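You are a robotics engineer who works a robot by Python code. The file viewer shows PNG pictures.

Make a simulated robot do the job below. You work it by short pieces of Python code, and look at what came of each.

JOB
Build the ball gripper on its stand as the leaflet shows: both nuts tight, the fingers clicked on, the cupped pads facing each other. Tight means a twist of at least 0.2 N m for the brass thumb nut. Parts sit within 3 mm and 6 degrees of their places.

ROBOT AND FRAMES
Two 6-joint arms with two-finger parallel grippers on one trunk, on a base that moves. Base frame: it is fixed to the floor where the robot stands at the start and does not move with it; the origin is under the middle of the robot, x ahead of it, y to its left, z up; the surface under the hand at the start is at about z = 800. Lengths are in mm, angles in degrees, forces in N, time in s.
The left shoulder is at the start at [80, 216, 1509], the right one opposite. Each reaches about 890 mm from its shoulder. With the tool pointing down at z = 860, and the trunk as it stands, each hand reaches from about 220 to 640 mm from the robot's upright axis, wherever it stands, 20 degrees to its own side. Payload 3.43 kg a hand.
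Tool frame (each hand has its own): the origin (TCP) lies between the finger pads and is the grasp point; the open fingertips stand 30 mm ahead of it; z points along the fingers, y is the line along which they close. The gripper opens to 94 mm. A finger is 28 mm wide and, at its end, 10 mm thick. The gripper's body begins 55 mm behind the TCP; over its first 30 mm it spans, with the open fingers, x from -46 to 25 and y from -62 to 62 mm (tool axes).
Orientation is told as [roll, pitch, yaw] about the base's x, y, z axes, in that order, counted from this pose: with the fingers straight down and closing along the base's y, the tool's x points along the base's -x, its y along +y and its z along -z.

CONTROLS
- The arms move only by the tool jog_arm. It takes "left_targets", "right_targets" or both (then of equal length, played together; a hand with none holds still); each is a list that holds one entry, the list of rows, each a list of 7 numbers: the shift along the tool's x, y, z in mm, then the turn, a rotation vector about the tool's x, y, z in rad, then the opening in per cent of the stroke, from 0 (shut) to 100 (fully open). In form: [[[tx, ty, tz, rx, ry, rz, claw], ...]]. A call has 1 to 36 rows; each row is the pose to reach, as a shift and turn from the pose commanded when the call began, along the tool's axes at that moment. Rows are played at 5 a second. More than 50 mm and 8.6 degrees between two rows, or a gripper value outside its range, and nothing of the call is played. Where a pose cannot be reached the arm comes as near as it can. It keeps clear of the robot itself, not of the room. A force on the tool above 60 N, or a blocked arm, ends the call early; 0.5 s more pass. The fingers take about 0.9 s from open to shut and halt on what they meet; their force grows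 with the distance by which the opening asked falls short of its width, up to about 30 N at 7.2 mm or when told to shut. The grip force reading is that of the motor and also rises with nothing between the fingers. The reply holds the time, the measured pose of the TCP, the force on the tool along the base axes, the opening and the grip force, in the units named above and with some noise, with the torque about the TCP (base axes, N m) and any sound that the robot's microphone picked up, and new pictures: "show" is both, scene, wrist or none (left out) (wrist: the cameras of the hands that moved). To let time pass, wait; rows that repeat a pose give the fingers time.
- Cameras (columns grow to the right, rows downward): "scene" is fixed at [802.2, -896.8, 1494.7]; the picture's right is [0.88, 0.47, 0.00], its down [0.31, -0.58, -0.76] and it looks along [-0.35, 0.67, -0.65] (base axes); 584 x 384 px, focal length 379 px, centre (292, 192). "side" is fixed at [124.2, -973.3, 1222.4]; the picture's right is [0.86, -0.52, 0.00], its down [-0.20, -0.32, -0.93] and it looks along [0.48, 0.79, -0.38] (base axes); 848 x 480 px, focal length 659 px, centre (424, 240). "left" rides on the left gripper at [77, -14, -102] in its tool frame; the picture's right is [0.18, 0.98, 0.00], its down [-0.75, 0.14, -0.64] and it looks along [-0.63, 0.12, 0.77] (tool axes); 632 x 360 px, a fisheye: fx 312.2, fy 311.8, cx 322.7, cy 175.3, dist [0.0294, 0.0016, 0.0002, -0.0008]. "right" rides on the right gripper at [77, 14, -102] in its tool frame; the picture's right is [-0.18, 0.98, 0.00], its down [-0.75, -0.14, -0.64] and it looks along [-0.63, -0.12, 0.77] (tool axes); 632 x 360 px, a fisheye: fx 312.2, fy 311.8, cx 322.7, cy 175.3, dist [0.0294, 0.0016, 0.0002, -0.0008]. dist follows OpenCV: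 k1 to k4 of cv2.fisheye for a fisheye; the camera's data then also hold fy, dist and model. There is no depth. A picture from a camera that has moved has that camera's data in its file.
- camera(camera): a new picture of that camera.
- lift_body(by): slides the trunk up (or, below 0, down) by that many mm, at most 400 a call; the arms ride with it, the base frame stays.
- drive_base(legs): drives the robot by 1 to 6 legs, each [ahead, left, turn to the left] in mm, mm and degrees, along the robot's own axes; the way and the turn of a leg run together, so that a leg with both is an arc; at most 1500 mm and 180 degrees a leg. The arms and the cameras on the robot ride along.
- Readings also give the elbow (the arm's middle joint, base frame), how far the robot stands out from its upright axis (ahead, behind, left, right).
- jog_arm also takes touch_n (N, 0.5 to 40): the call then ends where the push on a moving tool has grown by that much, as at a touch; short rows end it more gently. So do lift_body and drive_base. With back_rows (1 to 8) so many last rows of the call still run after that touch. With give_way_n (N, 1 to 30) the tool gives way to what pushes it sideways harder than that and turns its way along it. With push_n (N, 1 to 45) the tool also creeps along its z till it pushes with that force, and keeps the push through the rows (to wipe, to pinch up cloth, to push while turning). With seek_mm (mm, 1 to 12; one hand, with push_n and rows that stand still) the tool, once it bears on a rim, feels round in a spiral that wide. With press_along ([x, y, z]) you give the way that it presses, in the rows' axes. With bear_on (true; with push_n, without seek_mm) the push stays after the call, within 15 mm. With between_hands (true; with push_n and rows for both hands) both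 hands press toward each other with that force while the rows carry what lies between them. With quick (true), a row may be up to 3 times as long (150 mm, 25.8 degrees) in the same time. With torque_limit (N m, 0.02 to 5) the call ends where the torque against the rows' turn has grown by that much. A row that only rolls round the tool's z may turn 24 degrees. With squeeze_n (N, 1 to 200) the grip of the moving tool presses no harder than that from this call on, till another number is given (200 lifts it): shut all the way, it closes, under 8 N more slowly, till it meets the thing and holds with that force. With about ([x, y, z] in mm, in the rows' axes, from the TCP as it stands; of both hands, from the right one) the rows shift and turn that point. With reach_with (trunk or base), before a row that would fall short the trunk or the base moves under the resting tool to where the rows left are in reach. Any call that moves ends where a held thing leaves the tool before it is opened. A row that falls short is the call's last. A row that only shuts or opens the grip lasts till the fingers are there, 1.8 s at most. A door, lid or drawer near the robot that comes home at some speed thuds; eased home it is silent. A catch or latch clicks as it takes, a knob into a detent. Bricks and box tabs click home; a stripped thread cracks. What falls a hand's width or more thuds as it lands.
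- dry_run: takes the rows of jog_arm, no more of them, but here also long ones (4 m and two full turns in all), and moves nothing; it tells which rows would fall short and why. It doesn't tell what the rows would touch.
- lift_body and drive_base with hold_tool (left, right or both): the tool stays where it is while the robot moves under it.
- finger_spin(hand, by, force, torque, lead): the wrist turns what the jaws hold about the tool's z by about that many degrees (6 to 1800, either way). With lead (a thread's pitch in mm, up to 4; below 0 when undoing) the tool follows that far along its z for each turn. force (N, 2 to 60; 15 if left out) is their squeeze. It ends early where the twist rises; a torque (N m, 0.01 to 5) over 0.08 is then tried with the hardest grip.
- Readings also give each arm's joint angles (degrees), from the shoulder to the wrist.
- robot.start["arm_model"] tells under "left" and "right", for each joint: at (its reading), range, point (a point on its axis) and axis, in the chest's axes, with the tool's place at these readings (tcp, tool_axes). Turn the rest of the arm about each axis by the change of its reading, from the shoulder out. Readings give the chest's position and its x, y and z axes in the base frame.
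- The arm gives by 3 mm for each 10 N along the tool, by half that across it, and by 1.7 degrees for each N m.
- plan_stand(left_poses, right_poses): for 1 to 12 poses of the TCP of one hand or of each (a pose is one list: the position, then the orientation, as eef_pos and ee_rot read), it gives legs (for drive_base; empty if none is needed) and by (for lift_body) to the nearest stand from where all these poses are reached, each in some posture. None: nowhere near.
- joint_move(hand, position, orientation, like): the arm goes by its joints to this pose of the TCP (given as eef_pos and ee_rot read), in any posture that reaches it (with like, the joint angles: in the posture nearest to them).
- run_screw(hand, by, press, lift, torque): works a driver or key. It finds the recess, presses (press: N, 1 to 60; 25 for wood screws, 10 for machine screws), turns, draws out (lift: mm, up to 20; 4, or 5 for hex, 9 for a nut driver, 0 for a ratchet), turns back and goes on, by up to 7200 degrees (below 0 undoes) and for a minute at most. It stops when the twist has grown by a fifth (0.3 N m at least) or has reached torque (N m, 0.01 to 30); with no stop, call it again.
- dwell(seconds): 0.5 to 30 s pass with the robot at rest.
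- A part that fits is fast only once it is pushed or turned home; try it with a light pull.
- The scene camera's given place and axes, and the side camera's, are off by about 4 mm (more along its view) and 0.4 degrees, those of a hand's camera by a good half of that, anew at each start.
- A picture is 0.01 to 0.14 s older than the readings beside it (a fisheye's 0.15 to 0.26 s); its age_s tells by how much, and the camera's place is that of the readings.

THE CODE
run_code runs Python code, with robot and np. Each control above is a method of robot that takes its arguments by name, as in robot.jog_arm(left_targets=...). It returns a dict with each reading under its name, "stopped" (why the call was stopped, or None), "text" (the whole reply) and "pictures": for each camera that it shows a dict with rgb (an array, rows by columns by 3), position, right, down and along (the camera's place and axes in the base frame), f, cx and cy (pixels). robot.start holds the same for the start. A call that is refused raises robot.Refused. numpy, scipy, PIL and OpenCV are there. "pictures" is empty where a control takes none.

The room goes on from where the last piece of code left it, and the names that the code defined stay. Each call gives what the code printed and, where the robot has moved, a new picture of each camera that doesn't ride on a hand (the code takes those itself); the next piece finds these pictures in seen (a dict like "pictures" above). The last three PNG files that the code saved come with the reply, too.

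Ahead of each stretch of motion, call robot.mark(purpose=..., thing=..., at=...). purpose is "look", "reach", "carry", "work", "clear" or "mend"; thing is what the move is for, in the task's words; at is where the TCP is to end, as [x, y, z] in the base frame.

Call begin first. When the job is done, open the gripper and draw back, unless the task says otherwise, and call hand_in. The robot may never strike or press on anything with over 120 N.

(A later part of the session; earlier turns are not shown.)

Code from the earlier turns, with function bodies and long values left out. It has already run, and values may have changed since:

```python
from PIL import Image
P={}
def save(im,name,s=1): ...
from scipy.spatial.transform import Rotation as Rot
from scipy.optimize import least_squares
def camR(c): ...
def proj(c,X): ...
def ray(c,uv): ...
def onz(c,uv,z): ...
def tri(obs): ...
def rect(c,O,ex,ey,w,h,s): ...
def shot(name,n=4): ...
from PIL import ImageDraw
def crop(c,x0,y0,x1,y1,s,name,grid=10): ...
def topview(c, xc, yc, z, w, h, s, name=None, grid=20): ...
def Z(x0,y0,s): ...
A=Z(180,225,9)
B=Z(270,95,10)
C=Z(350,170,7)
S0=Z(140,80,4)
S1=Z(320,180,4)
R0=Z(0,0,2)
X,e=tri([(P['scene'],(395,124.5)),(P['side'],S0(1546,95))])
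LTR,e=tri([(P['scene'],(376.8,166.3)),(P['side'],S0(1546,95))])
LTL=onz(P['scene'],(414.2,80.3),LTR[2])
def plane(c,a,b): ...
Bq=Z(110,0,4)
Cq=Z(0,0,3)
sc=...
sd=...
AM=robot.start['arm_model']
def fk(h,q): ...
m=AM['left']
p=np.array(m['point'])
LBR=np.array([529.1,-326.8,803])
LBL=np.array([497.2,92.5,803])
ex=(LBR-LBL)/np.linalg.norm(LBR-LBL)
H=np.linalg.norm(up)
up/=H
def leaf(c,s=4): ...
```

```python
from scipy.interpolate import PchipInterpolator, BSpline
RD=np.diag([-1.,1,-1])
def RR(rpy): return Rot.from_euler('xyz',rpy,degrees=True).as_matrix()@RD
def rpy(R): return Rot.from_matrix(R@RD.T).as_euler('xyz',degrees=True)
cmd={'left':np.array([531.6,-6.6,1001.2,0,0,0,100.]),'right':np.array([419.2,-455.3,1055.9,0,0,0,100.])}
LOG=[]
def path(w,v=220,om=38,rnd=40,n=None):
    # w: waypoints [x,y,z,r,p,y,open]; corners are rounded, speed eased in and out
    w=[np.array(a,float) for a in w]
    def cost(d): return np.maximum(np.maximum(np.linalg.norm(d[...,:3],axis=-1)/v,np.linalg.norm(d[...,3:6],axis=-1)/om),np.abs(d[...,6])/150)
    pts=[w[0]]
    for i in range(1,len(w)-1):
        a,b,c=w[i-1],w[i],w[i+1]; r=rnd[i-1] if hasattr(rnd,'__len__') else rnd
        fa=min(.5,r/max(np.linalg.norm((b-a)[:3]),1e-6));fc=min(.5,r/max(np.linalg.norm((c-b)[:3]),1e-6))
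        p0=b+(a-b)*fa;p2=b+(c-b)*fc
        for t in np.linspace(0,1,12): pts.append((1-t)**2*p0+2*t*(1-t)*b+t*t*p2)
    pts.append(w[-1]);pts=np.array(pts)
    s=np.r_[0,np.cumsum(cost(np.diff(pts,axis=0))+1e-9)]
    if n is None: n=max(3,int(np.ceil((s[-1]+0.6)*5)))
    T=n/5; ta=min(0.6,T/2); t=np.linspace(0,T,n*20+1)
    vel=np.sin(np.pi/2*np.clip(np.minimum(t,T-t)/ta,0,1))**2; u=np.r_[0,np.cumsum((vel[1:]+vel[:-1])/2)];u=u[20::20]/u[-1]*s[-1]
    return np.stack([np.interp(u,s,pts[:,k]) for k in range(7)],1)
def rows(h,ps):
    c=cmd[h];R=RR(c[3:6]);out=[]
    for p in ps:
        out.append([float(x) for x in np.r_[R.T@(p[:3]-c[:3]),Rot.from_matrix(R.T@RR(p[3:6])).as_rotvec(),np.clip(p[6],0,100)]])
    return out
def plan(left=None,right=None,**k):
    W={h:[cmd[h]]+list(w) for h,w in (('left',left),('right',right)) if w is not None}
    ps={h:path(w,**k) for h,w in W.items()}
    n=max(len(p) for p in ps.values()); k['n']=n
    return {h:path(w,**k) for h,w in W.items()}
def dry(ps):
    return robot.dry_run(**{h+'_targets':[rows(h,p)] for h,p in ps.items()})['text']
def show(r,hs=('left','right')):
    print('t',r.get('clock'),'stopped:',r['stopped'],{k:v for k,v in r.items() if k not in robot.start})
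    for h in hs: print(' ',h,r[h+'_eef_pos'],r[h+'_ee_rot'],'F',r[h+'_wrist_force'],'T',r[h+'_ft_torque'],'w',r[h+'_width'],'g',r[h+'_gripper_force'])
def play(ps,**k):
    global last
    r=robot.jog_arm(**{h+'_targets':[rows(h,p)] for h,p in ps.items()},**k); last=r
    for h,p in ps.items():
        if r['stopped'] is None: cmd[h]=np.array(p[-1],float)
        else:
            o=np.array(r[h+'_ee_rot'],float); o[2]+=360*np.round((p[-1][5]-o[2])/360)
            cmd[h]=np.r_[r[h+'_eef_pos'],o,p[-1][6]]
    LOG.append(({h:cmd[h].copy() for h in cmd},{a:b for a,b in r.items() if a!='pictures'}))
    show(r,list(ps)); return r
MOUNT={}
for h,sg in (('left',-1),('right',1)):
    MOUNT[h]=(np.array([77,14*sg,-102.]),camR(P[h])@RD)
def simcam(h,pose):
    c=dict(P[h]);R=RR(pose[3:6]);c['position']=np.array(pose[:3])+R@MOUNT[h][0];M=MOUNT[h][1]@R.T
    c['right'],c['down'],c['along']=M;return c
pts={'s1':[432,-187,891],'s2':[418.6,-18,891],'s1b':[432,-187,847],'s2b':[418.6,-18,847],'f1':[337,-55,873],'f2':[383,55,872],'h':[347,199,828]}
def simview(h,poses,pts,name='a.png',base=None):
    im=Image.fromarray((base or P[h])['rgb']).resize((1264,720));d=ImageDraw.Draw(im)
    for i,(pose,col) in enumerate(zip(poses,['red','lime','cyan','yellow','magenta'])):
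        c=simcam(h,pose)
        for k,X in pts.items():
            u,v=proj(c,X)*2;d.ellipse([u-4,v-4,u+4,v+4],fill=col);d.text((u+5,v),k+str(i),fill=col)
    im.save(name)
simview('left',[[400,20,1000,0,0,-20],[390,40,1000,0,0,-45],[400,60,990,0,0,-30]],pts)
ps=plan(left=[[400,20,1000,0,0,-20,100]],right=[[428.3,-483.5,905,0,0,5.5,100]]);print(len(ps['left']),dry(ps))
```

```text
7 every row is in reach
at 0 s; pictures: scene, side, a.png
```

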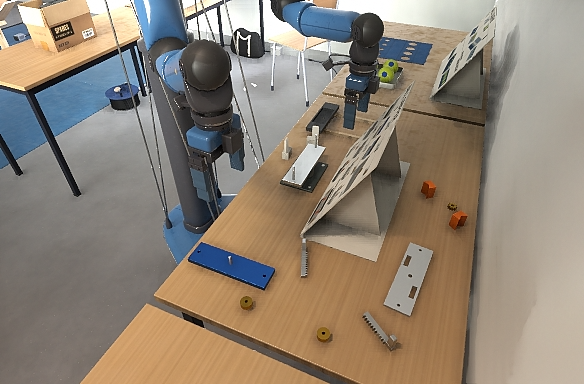

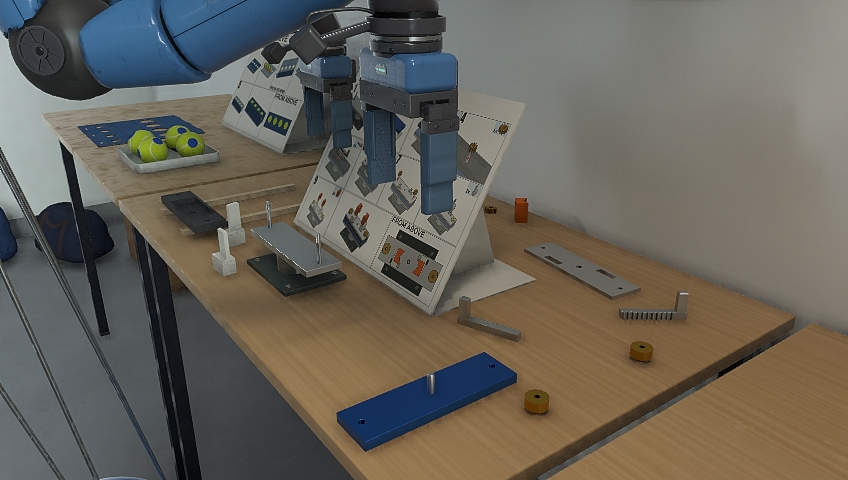

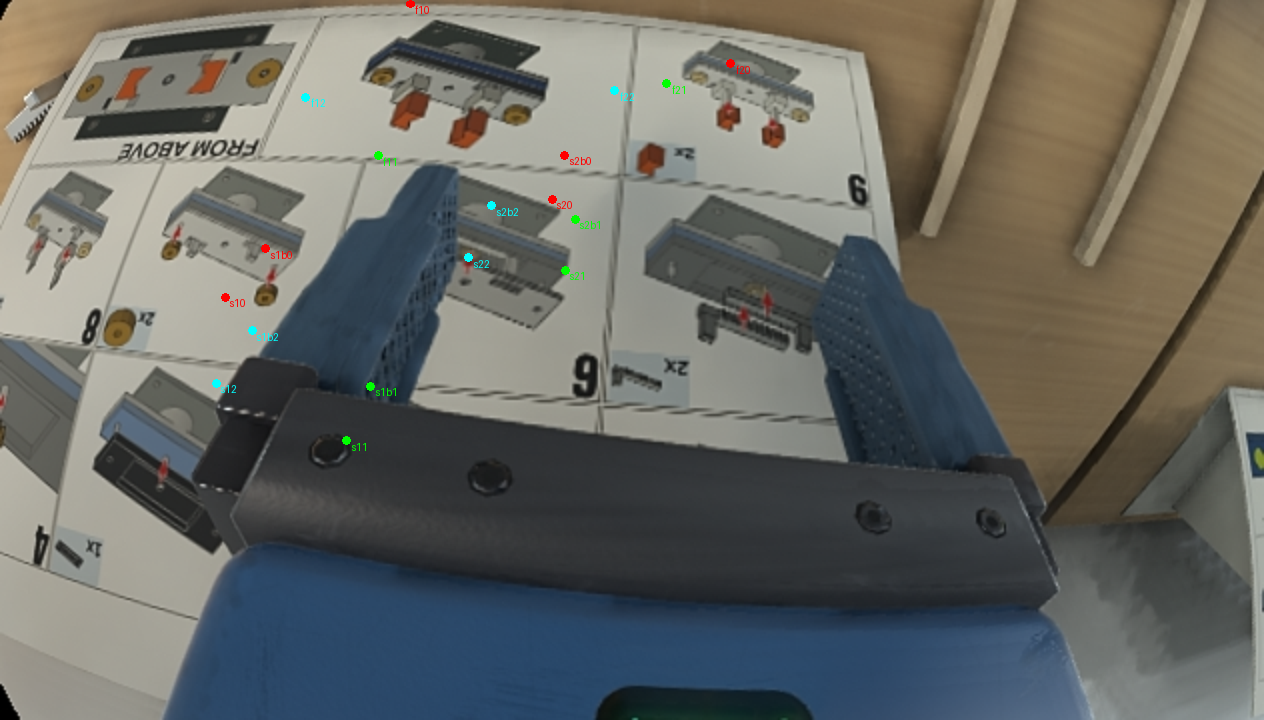

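```python
robot.mark(purpose='reach',thing='blue base plate',at=[428.3,-483.5,834])
r=play(plan(left=[[385,25,990,0,0,-22,100]],right=[[428.3,-483.5,905,0,0,5.5,100]]))
print(r['text'])
V={'L0':P['left'],'R0':P['right']}
V['L1']=shot('left');V['R1']=shot('right')
def tcp_from_cam(h,c):
    R=(MOUNT[h][1].T@camR(c)).T
    return np.r_[c['position']-R@MOUNT[h][0],rpy(R)]
for h,k in (('left','L0'),('left','L1'),('right','R0'),('right','R1')): print(k,tcp_from_cam(h,V[k]))
for h in cmd: print(fk(h,r[h+'_joint angles'])[0]+r['chest position'])
save(V['L1']['rgb'],'a.png',3);save(V['R1']['rgb'],'b.png',3)
def fshot(k,n=6):
    c=shot(k,n);c['cx']-=.5;c['cy']-=.5;return c
sd=fshot('side');save(leaf(sd,3),'c.png')
```

```text
t 1.9 stopped: None {"left joints allow a turn about the tool's z of": [180.0, -160.0], "right joints allow a turn about the tool's z of": [210.0, -130.0]}
  left [386.6, 25.0, 989.3] [0.1, -0.2, -21.8] F [0.4, 0.5, -0.1] T [0.0, 0.04, 0.01] w 94.0 g 0.1
  right [428.6, -485.2, 904.0] [0.0, 0.2, 5.5] F [0.2, -0.7, -0.2] T [0.01, -0.02, -0.01] w 93.9 g 0.1
clock: 1.9
left_eef_pos: [386.6, 25.0, 989.3]
left_ee_rot: [0.1, -0.2, -21.8]
left_wrist_force: [0.4, 0.5, -0.1]
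left_ft_torque: [0.0, 0.04, 0.01]
left_width: 94.0
left_gripper_force: 0.1
left_joint angles: [-32.2, 1.0, 0.0, 104.3, -0.2, -105.2, 10.4]
left_elbow: [117.9, 194.3, 1149.0]
right_eef_pos: [428.6, -485.2, 904.0]
right_ee_rot: [0.0, 0.2, 5.5]
right_wrist_force: [0.2, -0.7, -0.2]
right_ft_torque: [0.01, -0.02, -0.01]
right_width: 93.9
right_gripper_force: 0.1
right_joint angles: [37.6, 14.2, 0.0, 72.1, -0.1, -86.3, -43.2]
right_elbow: [180.9, -293.8, 1164.8]
left joints allow a turn about the tool's z of: [180.0, -160.0]
right joints allow a turn about the tool's z of: [210.0, -130.0]
trunk travel left (down, up): [-840.0, 0.0]
robot x, y, heading: [0.4, -2.8, -0.3]
stands out: [481.0, 332.0, 312.0, 547.0]
chest position: [0.4, 0.1, 1509.2]
chest axes: [[1.0, 0.0, -0.0002], [0.0, 1.0, 0.0], [0.0002, 0.0, 1.0]]
L0 [ 533.4   -6.4 1000.8    0.     0.     0. ]
L1 [385.8   24.6  989.41   0.11  -0.06 -21.69]
R0 [ 418.7 -453.8 1055.1    0.     0.     0. ]
R1 [ 427.45 -483.34  904.53    0.05   -0.03    5.66]
[384.99  24.67 990.89]
[ 428.1  -483.82  904.92]
at 2 s; pictures: scene, side, a.png, b.png, c.png
```

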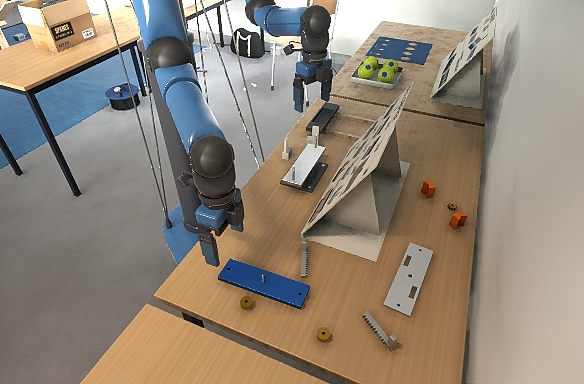

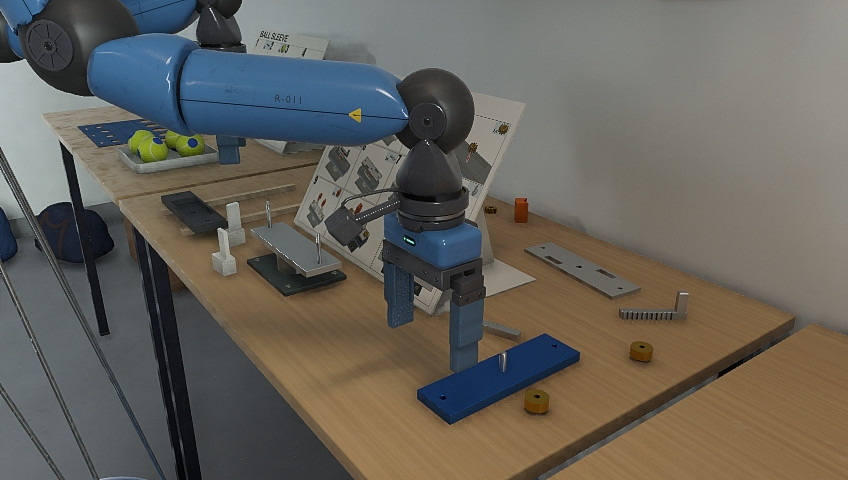

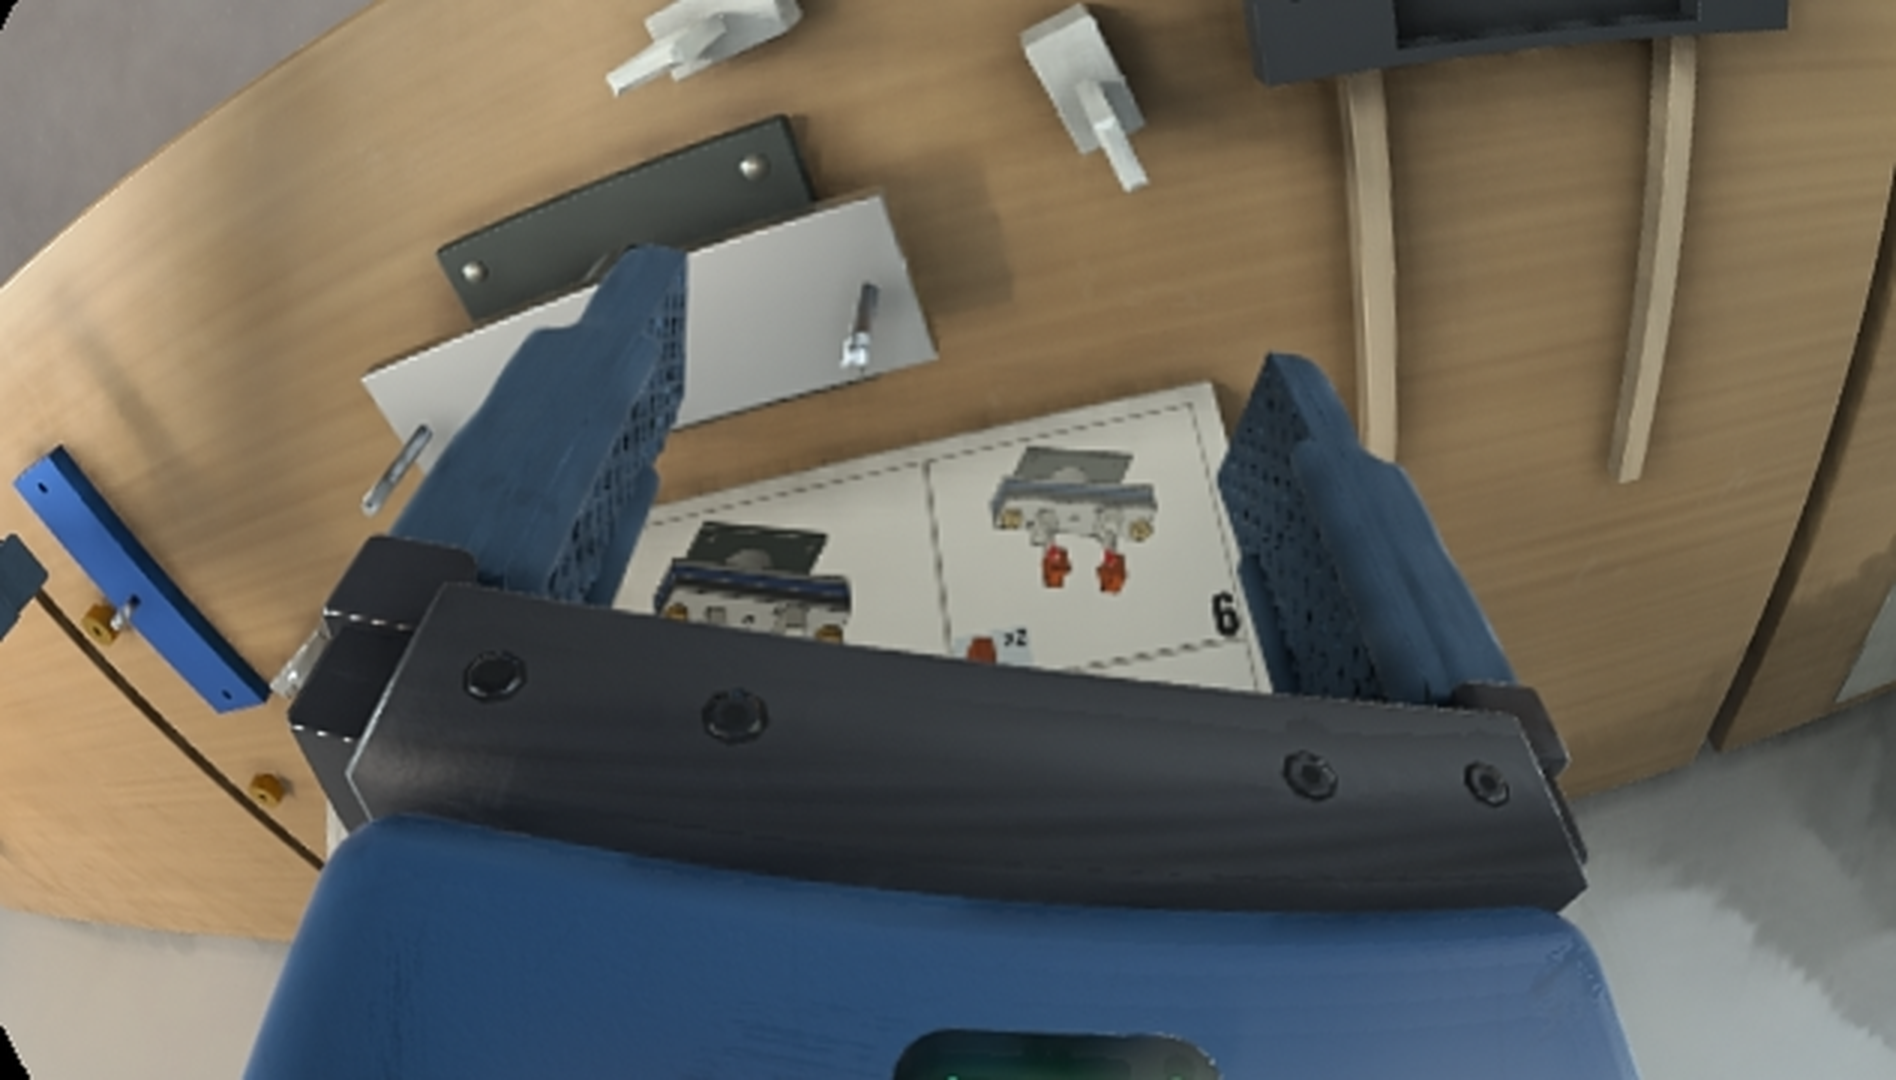

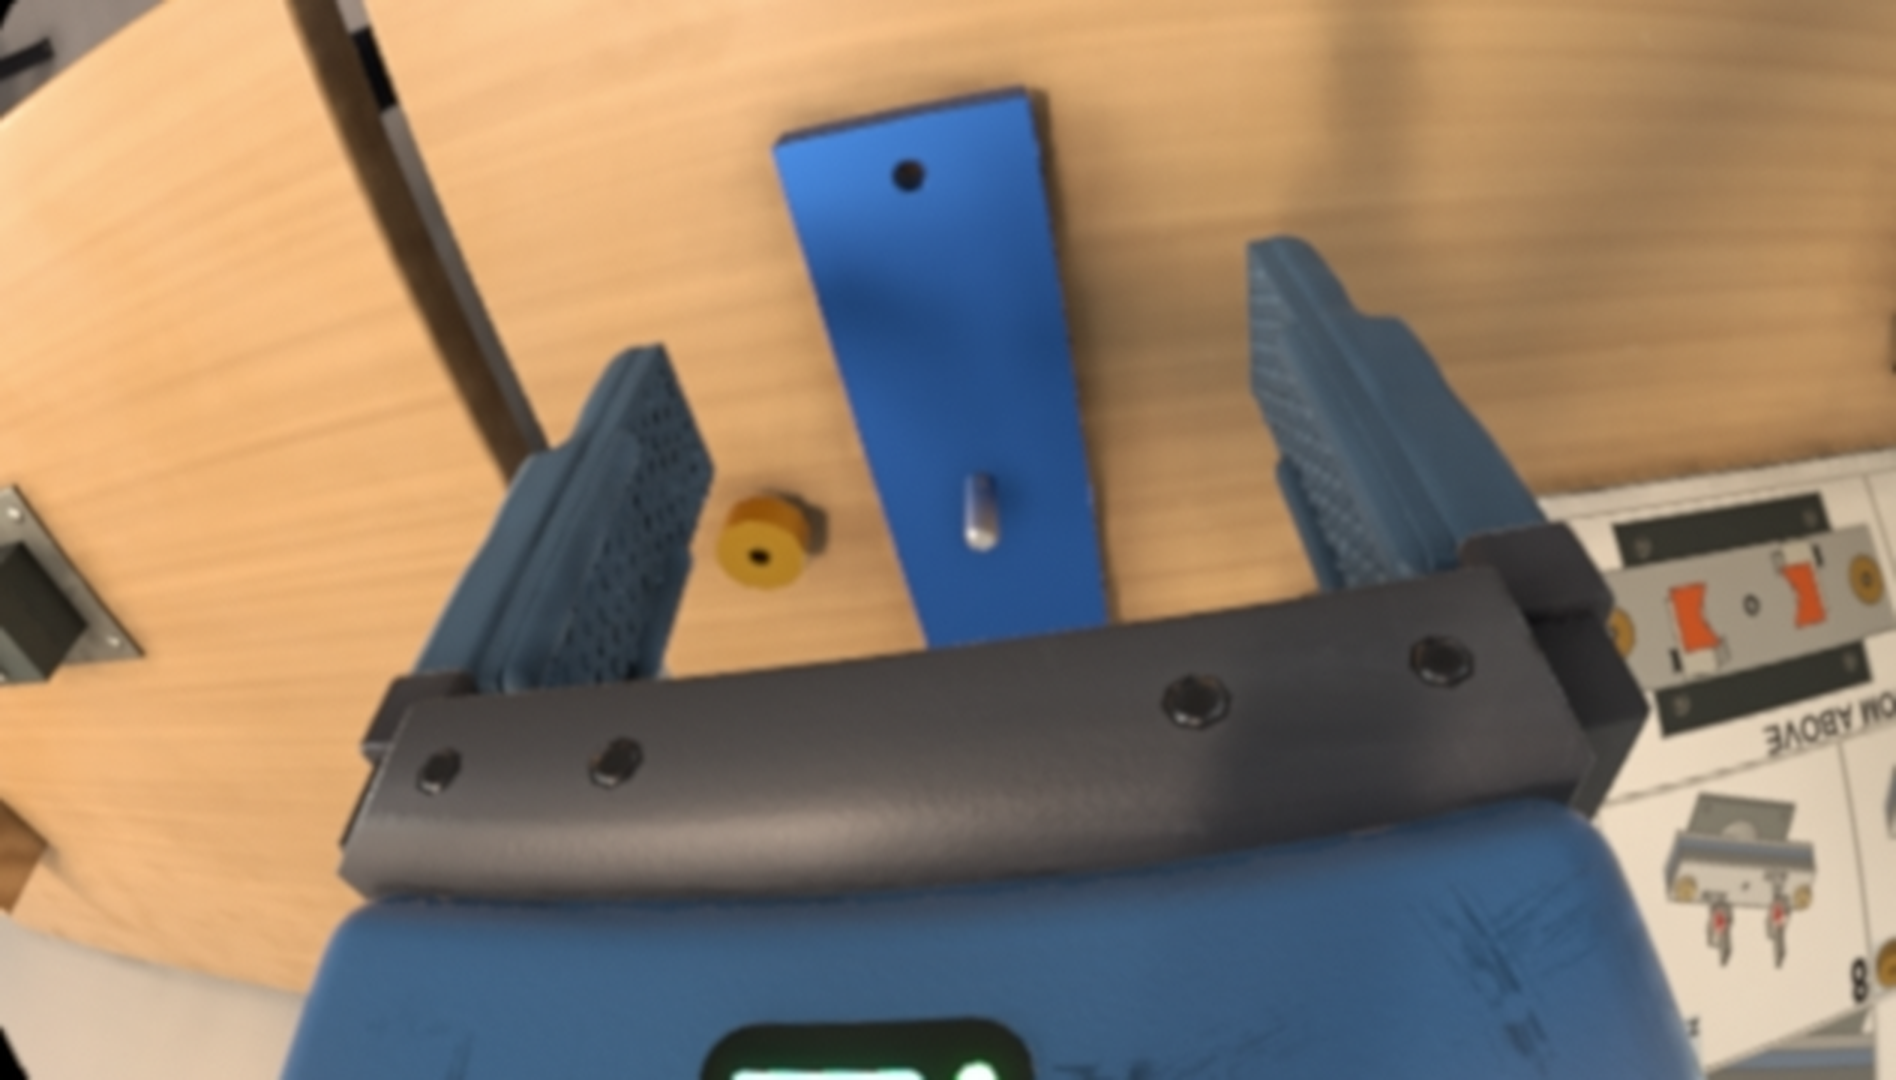

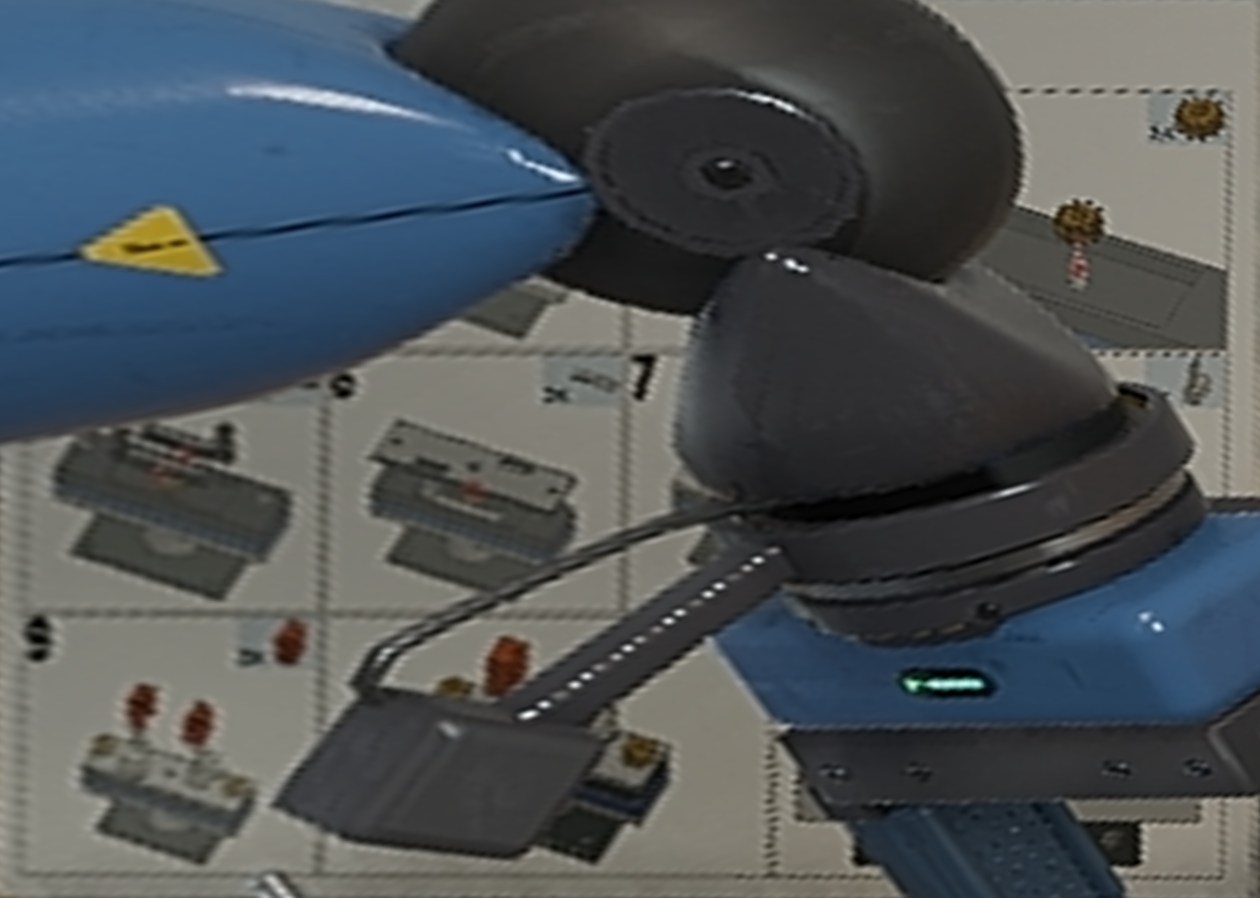

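```python
V['C0']=P['scene'];V['S0']=P['side'];V['C1']=fshot('scene',8);V['S1']=fshot('side',8)
crop(V['S1'],405,320,595,430,8,'a.png');crop(V['C1'],210,250,340,345,10,'b.png')
ims=[crop(V['S1'],240,190,355,300,8,None),crop(V['L1'],250,30,330,140,8,None)]
def hcat(ims,name):
    W=sum(i.width for i in ims);Hh=max(i.height for i in ims);o=Image.new('RGB',(W,Hh));x=0
    for i in ims:o.paste(i,(x,0));x+=i.width
    o.save(name)
hcat(ims,'c.png')
```

```text
at 2 s; pictures: a.png, b.png, c.png
```

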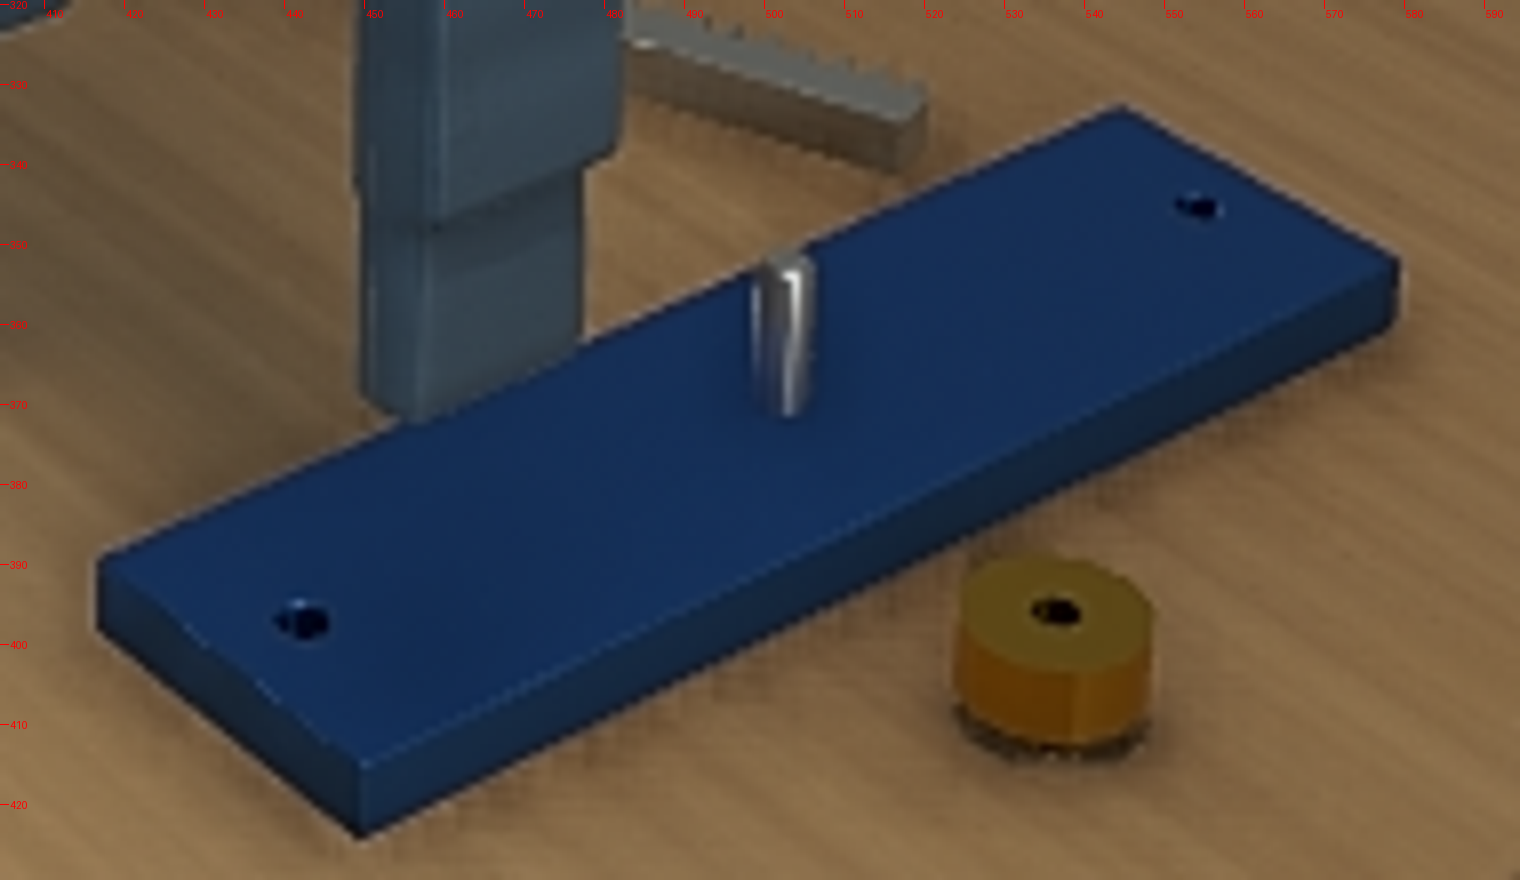

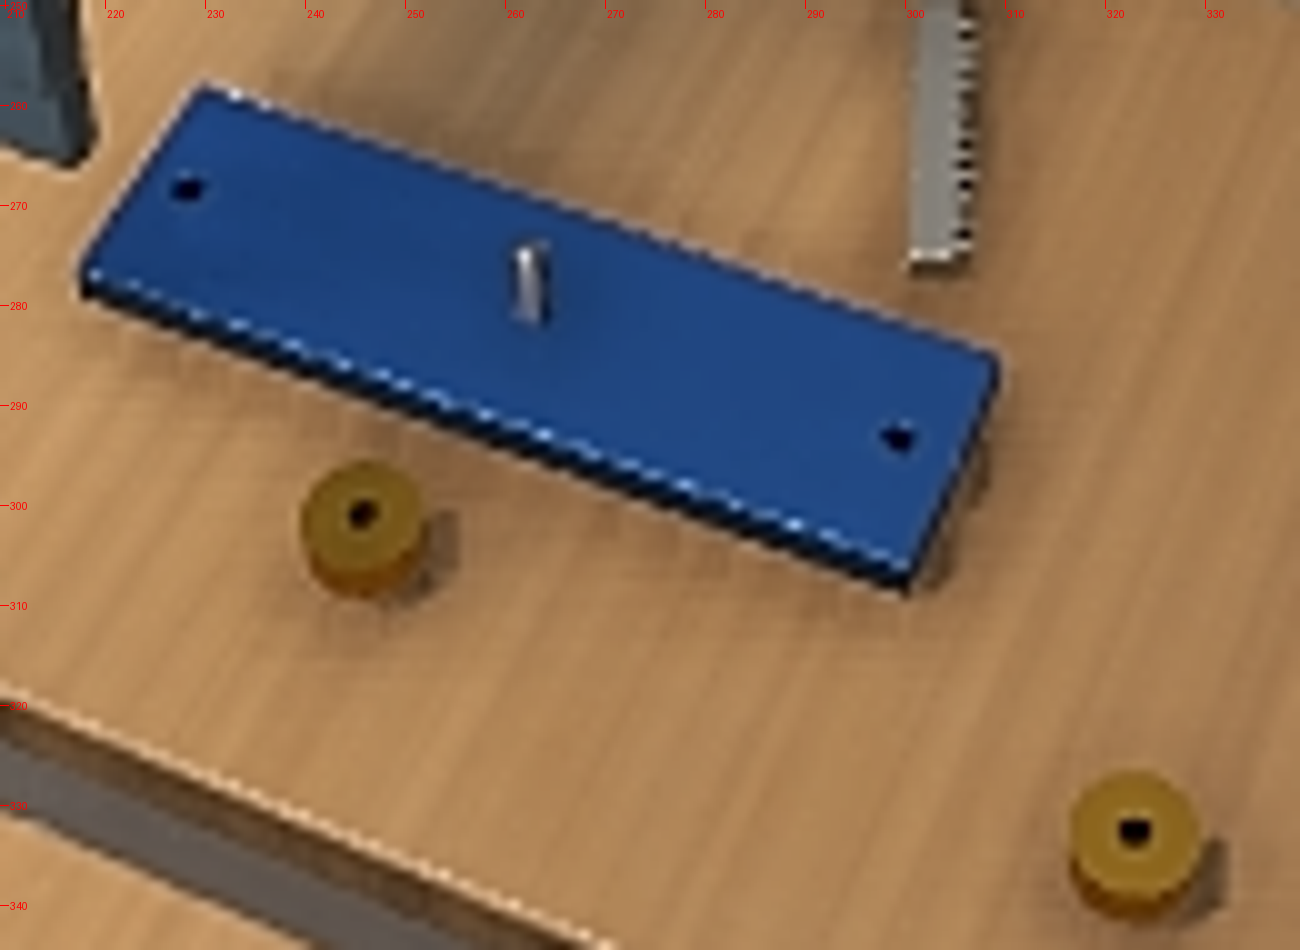

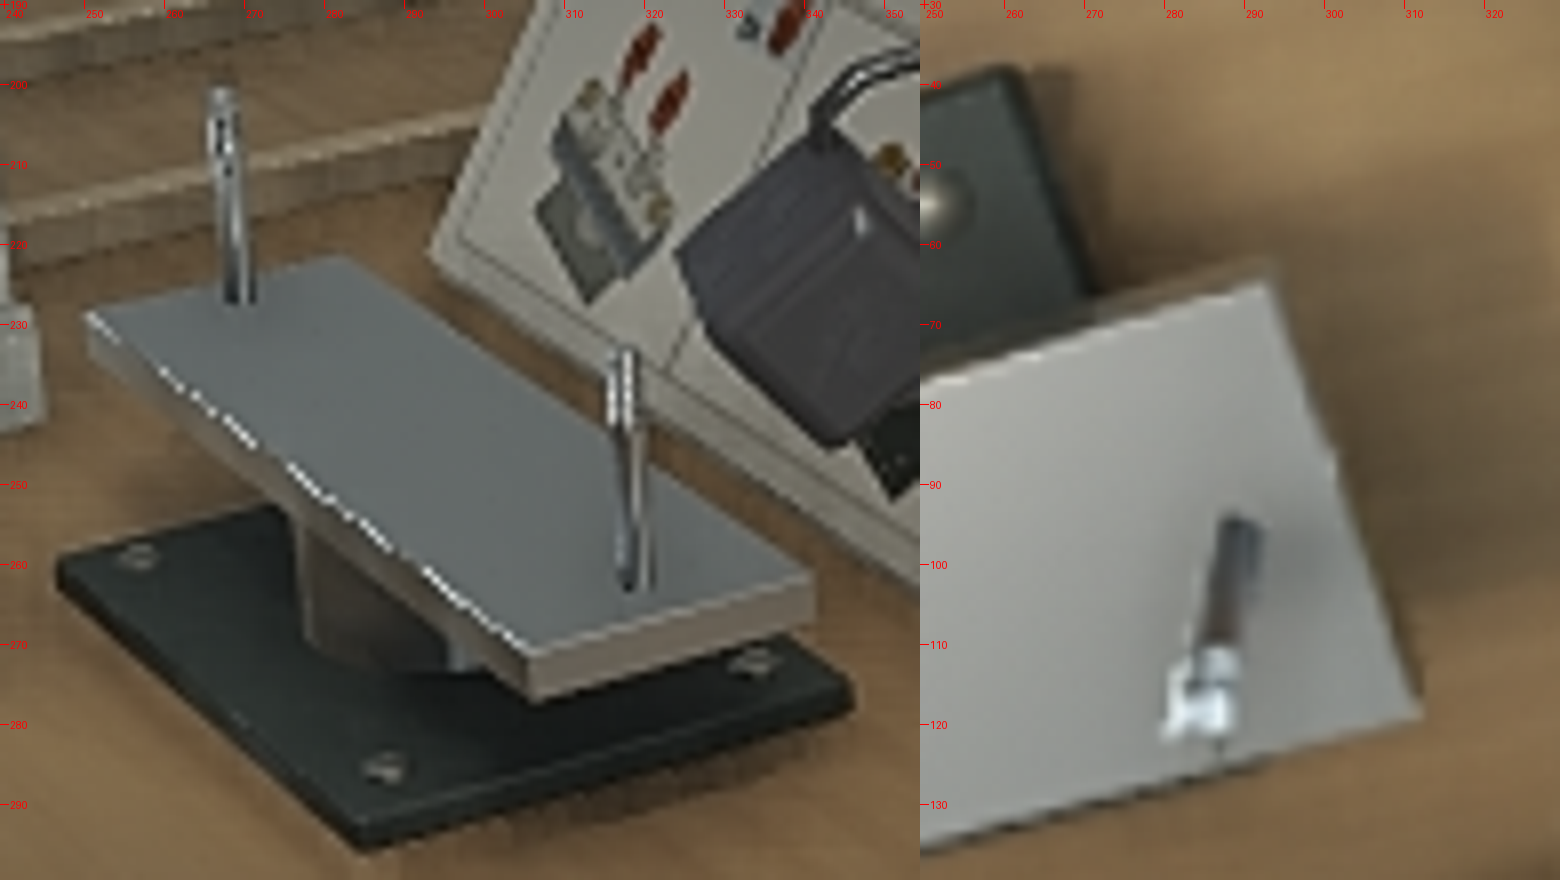

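```python
PR={} # name:[value,prior mean,sigma]
def par(n,v,s):
    v=np.atleast_1d(np.array(v,float));PR[n]=[v.copy(),v.copy(),np.broadcast_to(np.array(s,float),v.shape).copy()]
def G(): return {n:v[0] for n,v in PR.items()}
for k in ('scene','side'): par(k,np.zeros(6),[4,4,6,.4,.4,.4])
for k in ('left','right'): par(k,np.zeros(6),[2,2,2.5,.25,.25,.25])
VI={}
def addview(k,c,cam,pose=None,stand=None,sg=(.25,.04)):
    V[k]=c;VI[k]=(cam,None if pose is None else np.array(pose[:6],float),stand)
    if pose is not None: par('v'+k,np.zeros(6),[sg[0]]*3+[sg[1]]*3)
def handpose(k,g):
    cam,pose,stand=VI[k];d=g['v'+k];p=pose[:3]+d[:3];R=Rot.from_rotvec(np.radians(d[3:])).as_matrix()@RR(pose[3:6])
    if stand:
        s=g[stand];Rz=Rot.from_euler('z',s[3],degrees=True).as_matrix();o=np.array([425,-102,0.]);p=Rz@(p-o)+o+s[:3];R=Rz@R
    return p,R
def CAM(k,g=None):
    g=g or G();cam,pose,stand=VI[k];c=dict(V[k]);m=g[cam];dR=Rot.from_rotvec(np.radians(m[3:])).as_matrix()
    if pose is None: M=camR(P[cam]);pos=P[cam]['position']
    else:
        p,R=handpose(k,g);M=MOUNT[cam][1]@R.T;pos=p+R@MOUNT[cam][0]
    c['position']=pos+M.T@m[:3];c['right'],c['down'],c['along']=dR@M;return c
for k in ('C0','C1'): addview(k,V[k],'scene')
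for k in ('S0','S1'): addview(k,V[k],'side')
addview('L0',V['L0'],'left',[531.6,-6.6,1001.2,0,0,0]);addview('R0',V['R0'],'right',[419.2,-455.3,1055.9,0,0,0])
addview('L1',V['L1'],'left',cmd['left']);addview('R1',V['R1'],'right',cmd['right'])
par('zt',801,3);par('dim',[97,28,84.5],3);par('tb',10,2);par('zs',45,5);par('hstud',45,5)
par('blue0',[428,-483,5.5],[9,9,3]);par('blue1',[498,-483,6],[9,9,3]);par('stand',[425,-102,94.3],[9,9,3]);par('cover0',[792,-321,88.6],[9,9,3]);par('tc',5,2)
def loc(o,a,b,z):
    t=np.radians(o[2]);return np.array([o[0]+a*np.cos(t)-b*np.sin(t),o[1]+a*np.sin(t)+b*np.cos(t),z])
def corner(o,sa,sb,t): return lambda g:loc(g[o],sa*g['dim'][0],sb*g['dim'][1],g['zt'][0]+sum(g[x][0] for x in t))
def hole(o,sa,t): return lambda g:loc(g[o],sa*g['dim'][2],0,g['zt'][0]+sum(g[x][0] for x in t))
def free(n,X): par(n,X,30); return lambda g:g[n]
OB=[];EB=[]
def ob(f,s=.4,**k):
    for v,uv in k.items(): OB.append((v,f,np.array(uv,float),s))
a_=Z(405,320,8);b_=Z(210,250,10);c_=Z(240,190,8);d_=lambda X,Y:Z(250,30,8)(X-920,Y);T3=Z(0,0,3)
tb=['tb']
ob(hole('blue0',-1,tb),C0=A(171,240),S0=S1(166,967))
ob(hole('blue0',1,tb),C0=A(760,458),S0=S1(687,744),R0=R0(643,205))
ob(corner('blue0',-1,1,tb),.6,C0=A(192,153),S0=S1(68,931))
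ob(corner('blue0',1,1,tb),.6,C0=A(855,393),S0=S1(657,687),R0=R0(691,212))
ob(corner('blue0',1,-1,tb),.6,C0=A(757,569),S0=S1(788,775),R0=R0(606,233))
ob(corner('blue0',-1,-1,tb),.6,C0=A(72,305),S0=S1(181,1048))
ob(corner('blue0',-1,-1,[]),.6,S0=S1(182,1087))
ob(hole('blue1',-1,tb),C1=b_(187,189),S1=a_(302,620),R1=T3(908,175),L1=T3(42,487))
ob(hole('blue1',1,tb),C1=b_(898,438),S1=a_(1198,206),L1=T3(226,694))
ob(corner('blue1',-1,1,tb),.6,C1=b_(202,82),S1=a_(96,561),R1=T3(1031,95))
ob(corner('blue1',1,1,tb),.6,C1=b_(1002,356),S1=a_(1122,102))
ob(corner('blue1',1,-1,tb),.6,C1=b_(909,570),S1=a_(1399,259),L1=T3(218,714))
ob(corner('blue1',-1,-1,tb),.6,C1=b_(77,271),S1=a_(362,767),R1=T3(773,148),L1=T3(13,480))
ob(corner('blue1',-1,-1,[]),.6,S1=a_(361,841))
ob(free('nut1',[514,-550,817]),C0=A(597,687),S0=a_(1056,611),R0=R0(527,233),R1=T3(759,556))
ob(free('nut2',[681,-538,817]),C0=A(1291,972),S0=S1(1288,667),R0=R0(604,415))
zs=['zs']
ob(corner('stand',-1,-1,zs),.6,C0=B(313,900),S1=c_(816,577),R0=R0(1106,93))
ob(corner('stand',-1,1,zs),.6,C0=B(118,847),S1=c_(531,655),L1=T3(362,380))
ob(corner('stand',1,-1,zs),.6,C0=B(560,522),S1=c_(338,254),L1=d_(1424,716))
ob(corner('stand',1,1,zs),.6,S1=c_(84,313),L1=d_(1268,283))
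ob(hole('stand',1,zs),.7,C0=B(459,522),S1=c_(240,299),L1=d_(1243,531))
ob(hole('stand',-1,zs),.7,C0=B(236,843),S1=c_(635,585),L1=T3(424,432))
ob(hole('stand',1,zs+['hstud']),.8,C0=B(461,394),S1=c_(222,90),L1=d_(1201,722))
ob(hole('stand',-1,zs+['hstud']),.8,C0=B(237,722),S1=c_(622,352),L1=T3(369,509))
tc=['tc']
ob(hole('cover0',1,tc),C0=C(491,561),S0=S1(891,271));ob(hole('cover0',0,tc),C0=C(421,740),S0=S1(1036,347));ob(hole('cover0',-1,tc),C0=C(339,945),S0=S1(1200,433))
ob(free('scr1',[385,-50,810]),.6,S1=c_(138,556),L1=T3(752,167))
ob(free('scr2',[395,-160,810]),.6,S1=c_(384,768),L1=T3(473,272))
ob(free('scr3',[465,-155,810]),.6,S1=c_(753,661),C0=B(396,918))
ob(free('lbl',[497,92,803]),1.,S1=c_(430,256),L1=T3(1212,383),L0=R0(863,53))
ob(free('st1',[520,140,812]),1.,S0=S0(620,419),L1=T3(1643,479),L0=R0(1094,267))
def solve(names=None,verbose=True,views=None):
    names=list(names or PR);x0=np.concatenate([PR[n][0] for n in names]);ix=np.cumsum([0]+[len(PR[n][0]) for n in names])
    mu=np.concatenate([PR[n][1] for n in names]);sg=np.concatenate([PR[n][2] for n in names])
    vs=sorted({o[0] for o in OB}|{o[0] for o in EB})
    if views: vs=[v for v in vs if v in views]
    by={v:[o for o in OB if o[0]==v] for v in vs};be={v:[o for o in EB if o[0]==v] for v in vs}
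    def res(x,det=False):
        g=G();g.update({n:x[ix[i]:ix[i+1]] for i,n in enumerate(names)});out=[];D={}
        for v in vs:
            c=CAM(v,g);rr=[]
            if by[v]:
                e=proj(c,np.array([o[1](g) for o in by[v]]))-np.array([o[2] for o in by[v]]);rr.append(e.ravel())
                out.append((e/np.array([o[3] for o in by[v]])[:,None]).ravel())
            M=np.array([c['right'],c['down'],c['along']])
            for _,fa,fb,dirs,s in be[v]:
                n=np.cross(fa(g)-c['position'],fb(g)-c['position']);e=dirs@(M@n)/np.linalg.norm(n)*c['f'];rr.append(e);out.append(e/s)
            D[v]=np.concatenate(rr)
        if det: return D
        o=np.concatenate(out);o=np.sign(o)*np.sqrt(8*(np.sqrt(1+o*o/4)-1))
        return np.r_[o,(x-mu)/sg]
    s=least_squares(res,x0,method='lm',max_nfev=len(x0)*12+50)
    sd=np.sqrt(np.diag(np.linalg.inv(s.jac.T@s.jac)))
    for i,n in enumerate(names):
        PR[n][0]=s.x[ix[i]:ix[i+1]]
        if verbose is True and n[0]!='v' or (isinstance(verbose,list) and n in verbose): print(n,PR[n][0],'+-',sd[ix[i]:ix[i+1]])
    print({v:round(float(np.sqrt((e**2).mean())),2) for v,e in res(s.x,True).items()})
solve()
```

```text
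scene [-8.19 -1.67 -1.78  0.06 -0.32 -0.58] +- [2.88 3.   3.27 0.18 0.17 0.15]
side [-16.35   1.42  -7.08   0.07  -0.77  -0.63] +- [2.28 2.16 2.87 0.12 0.13 0.12]
left [-2.83 -1.67 -2.73  0.36 -0.39  0.87] +- [1.63 1.49 1.7  0.18 0.15 0.13]
right [-2.37  6.66 10.54 -1.41  0.06 -0.41] +- [1.49 1.41 1.61 0.16 0.16 0.16]
zt [801.42] +- [1.6]
dim [98.05 27.26 85.54] +- [0.35 0.19 0.31]
tb [10.97] +- [0.56]
zs [43.23] +- [0.97]
hstud [43.84] +- [0.72]
blue0 [ 420.92 -482.07    3.62] +- [1.41 1.5  0.22]
blue1 [ 507.23 -490.73    4.87] +- [1.45 1.48 0.21]
stand [423.82 -97.9   94.41] +- [1.39 1.4  0.2 ]
cover0 [ 789.66 -323.06   87.74] +- [1.97 1.88 0.3 ]
tc [2.55] +- [1.05]
nut1 [ 510.36 -549.4   817.92] +- [1.56 1.6  1.69]
nut2 [ 675.37 -540.81  812.95] +- [1.75 1.75 1.72]
scr1 [382.15 -46.18 810.78] +- [1.53 1.56 1.9 ]
scr2 [ 391.05 -157.2   809.97] +- [1.56 1.6  1.8 ]
scr3 [ 462.19 -152.36  809.69] +- [1.76 2.81 2.23]
lbl [494.55  91.91 803.08] +- [1.85 1.75 2.54]
st1 [569.62 296.95 807.25] +- [2.72 3.39 3.18]
{'C0': 0.58, 'C1': 1.08, 'L0': 0.57, 'L1': 1.0, 'R0': 1.31, 'R1': 2.4, 'S0': 1.52, 'S1': 1.02}
at 2 s; pictures: none, as the robot has not moved
```

```python
from collections import defaultdict
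grp=defaultdict(list)
for o in OB: grp[id(o[1])].append(o)
for i,(k,os_) in enumerate(grp.items()):
    g=G()
    s=' '.join(f"{o[0]}{np.round(proj(CAM(o[0]),o[1](g))-o[2],1)}" for o in os_)
    t=tri([(V[o[0]],o[2]) for o in os_]) if len(os_)>1 else (0,0)
    print(i,np.round(t[0],1),np.round(t[1],1),s)
hcat([crop(V['R0'],240,0,440,220,4,None,20),crop(V['R1'],220,10,400,230,4,None,20)],'a.png')
```

```text
0 [ 344.5 -491.1  816.9] [1.1 1.1] C0[0.3 0.5] S0[-0.   0.4]
1 [ 511.7 -475.1  813.1] [0.7 2.4 2.1] C0[0.3 0.2] S0[ 1.2 -1. ] R0[-0.1 -2.4]
2 [ 330.4 -464.6  816.2] [1.3 1.3] C0[0.  0.5] S0[-0.2  0.1]
3 [ 522.1 -446.9  812.9] [0.6 2.4 2.2] C0[0.3 0.1] S0[ 1.3 -0.8] R0[ 0.5 -1.9]
4 [ 527.  -501.7  812.3] [0.9 2.1 2. ] C0[ 0.2 -0.6] S0[ 0.9 -1.4] R0[-0.6 -2.2]
5 [ 334.9 -518.8  815.8] [0.9 0.9] C0[-0.1  0. ] S0[-0.4 -0. ]
6 0 0 S0[-0.2 -0.4]
7 [ 423.6 -496.1  809. ] [ 5.4 12.7  9.3  7.1] C1[-1.3  0.1] S1[-2.   1.5] R1[0.8 3.4] L1[1.1 0.9]
8 [ 596.1 -481.   810.5] [ 4.2  7.  10.1] C1[-1.3 -0. ] S1[-0.1  0. ] L1[0.3 1.1]
9 [ 410.9 -468.9  809.5] [ 3.7  9.9 12.5] C1[-1.6  0.3] S1[-1.6  0.9] R1[-0.2  3.6]
10 [ 611.3 -453.   815.4] [0.1 0.1] C1[-1.6  0. ] S1[-0.3  0.4]
11 [ 612.1 -507.3  810.5] [4.1 6.2 9.2] C1[-1.6 -0.6] S1[-0.2 -0.2] L1[-0.1 -0. ]
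12 [ 414.  -524.7  807.8] [ 5.6 13.   9.1  7.7] C1[-1.5 -0.6] S1[-2.3  0.9] R1[-0.9  2.7] L1[0.5 1.3]
13 0 0 S1[-2.3  0.7]
14 [ 513.7 -549.6  817.2] [0.9 2.4 1.6 0.7] C0[ 2.1 -0.2] S0[ 2.4 -4.3] R0[-0.1 -0.4] R1[-0.2 -3.6]
15 [ 681.5 -538.5  816.7] [0.7 2.  1.8] C0[0.3 0.1] S0[-0.7  0.3] R0[-0.3  0.7]
16 [ 458.5 -192.4  844.4] [0.9 4.1 4.2] C0[0.8 0. ] S1[ 0.9 -0.8] R0[ 2.2 -0.4]
17 [ 405.5 -197.   843.5] [4.4 2.5 3.1] C0[1.8 0.4] S1[ 1.6 -0.7] L1[-1.1 -2.3]
18 [445.3   3.1 844.1] [1.7 1.4 1.1] C0[-0.1 -0.3] S1[-0.2  0.2] L1[-0.5 -0.2]
19 [392.3  -0.9 843.4] [0.6 0.6] S1[-0.2  0.2] L1[ 1.  -0.3]
20 [418.8 -11.6 844.3] [2.2 2.2 1.4] C0[ 0.2 -0.1] S1[-0.3  0.4] L1[-0.1  0.4]
21 [ 431.8 -181.4  844.4] [2.7 1.8 1.8] C0[1.  0.5] S1[2.  0.1] L1[-0.6 -2.2]
22 [418.  -11.7 888.6] [2.9 3.2 1.8] C0[0.6 0.4] S1[-0.7  0.4] L1[-0.2  1.7]
23 [ 432.3 -182.   887.2] [2.7 2.  1.9] C0[ 0.9 -0.2] S1[1.6 0. ] L1[-1.1 -2. ]
24 [ 794.4 -236.9  808.3] [0.8 0.8] C0[ 0.3 -0.4] S0[-0.1 -0. ]
25 [ 792.7 -321.3  808.4] [0.5 0.5] C0[-0.1 -0.1] S0[-0.1 -0.1]
26 [ 790.4 -405.6  808.6] [0.6 0.6] C0[-0.2  0.1] S0[0.4 0.1]
27 [385.4 -43.8 808.6] [1. 1.] S1[ 0.2 -0.1] L1[-0.  -0.2]
28 [ 394.  -154.8  807.7] [0.8 0.8] S1[ 1.8 -0.7] L1[-0.1 -1.3]
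29 [ 465.7 -155.1  812. ] [0.2 0.2] S1[0.1 0.1] C0[-0.  -0.2]
30 [497.5  94.  803.6] [0.8 1.4 0.7] S1[-0.8  1.2] L1[-0.9  0.7] L0[0.9 0.3]
31 [577.4 300.1 805. ] [1.8 0.9 1.3] S0[-5.2  0.3] L1[-0.5  0.5] L0[-0.5  0.5]
at 2 s; pictures: a.png
```

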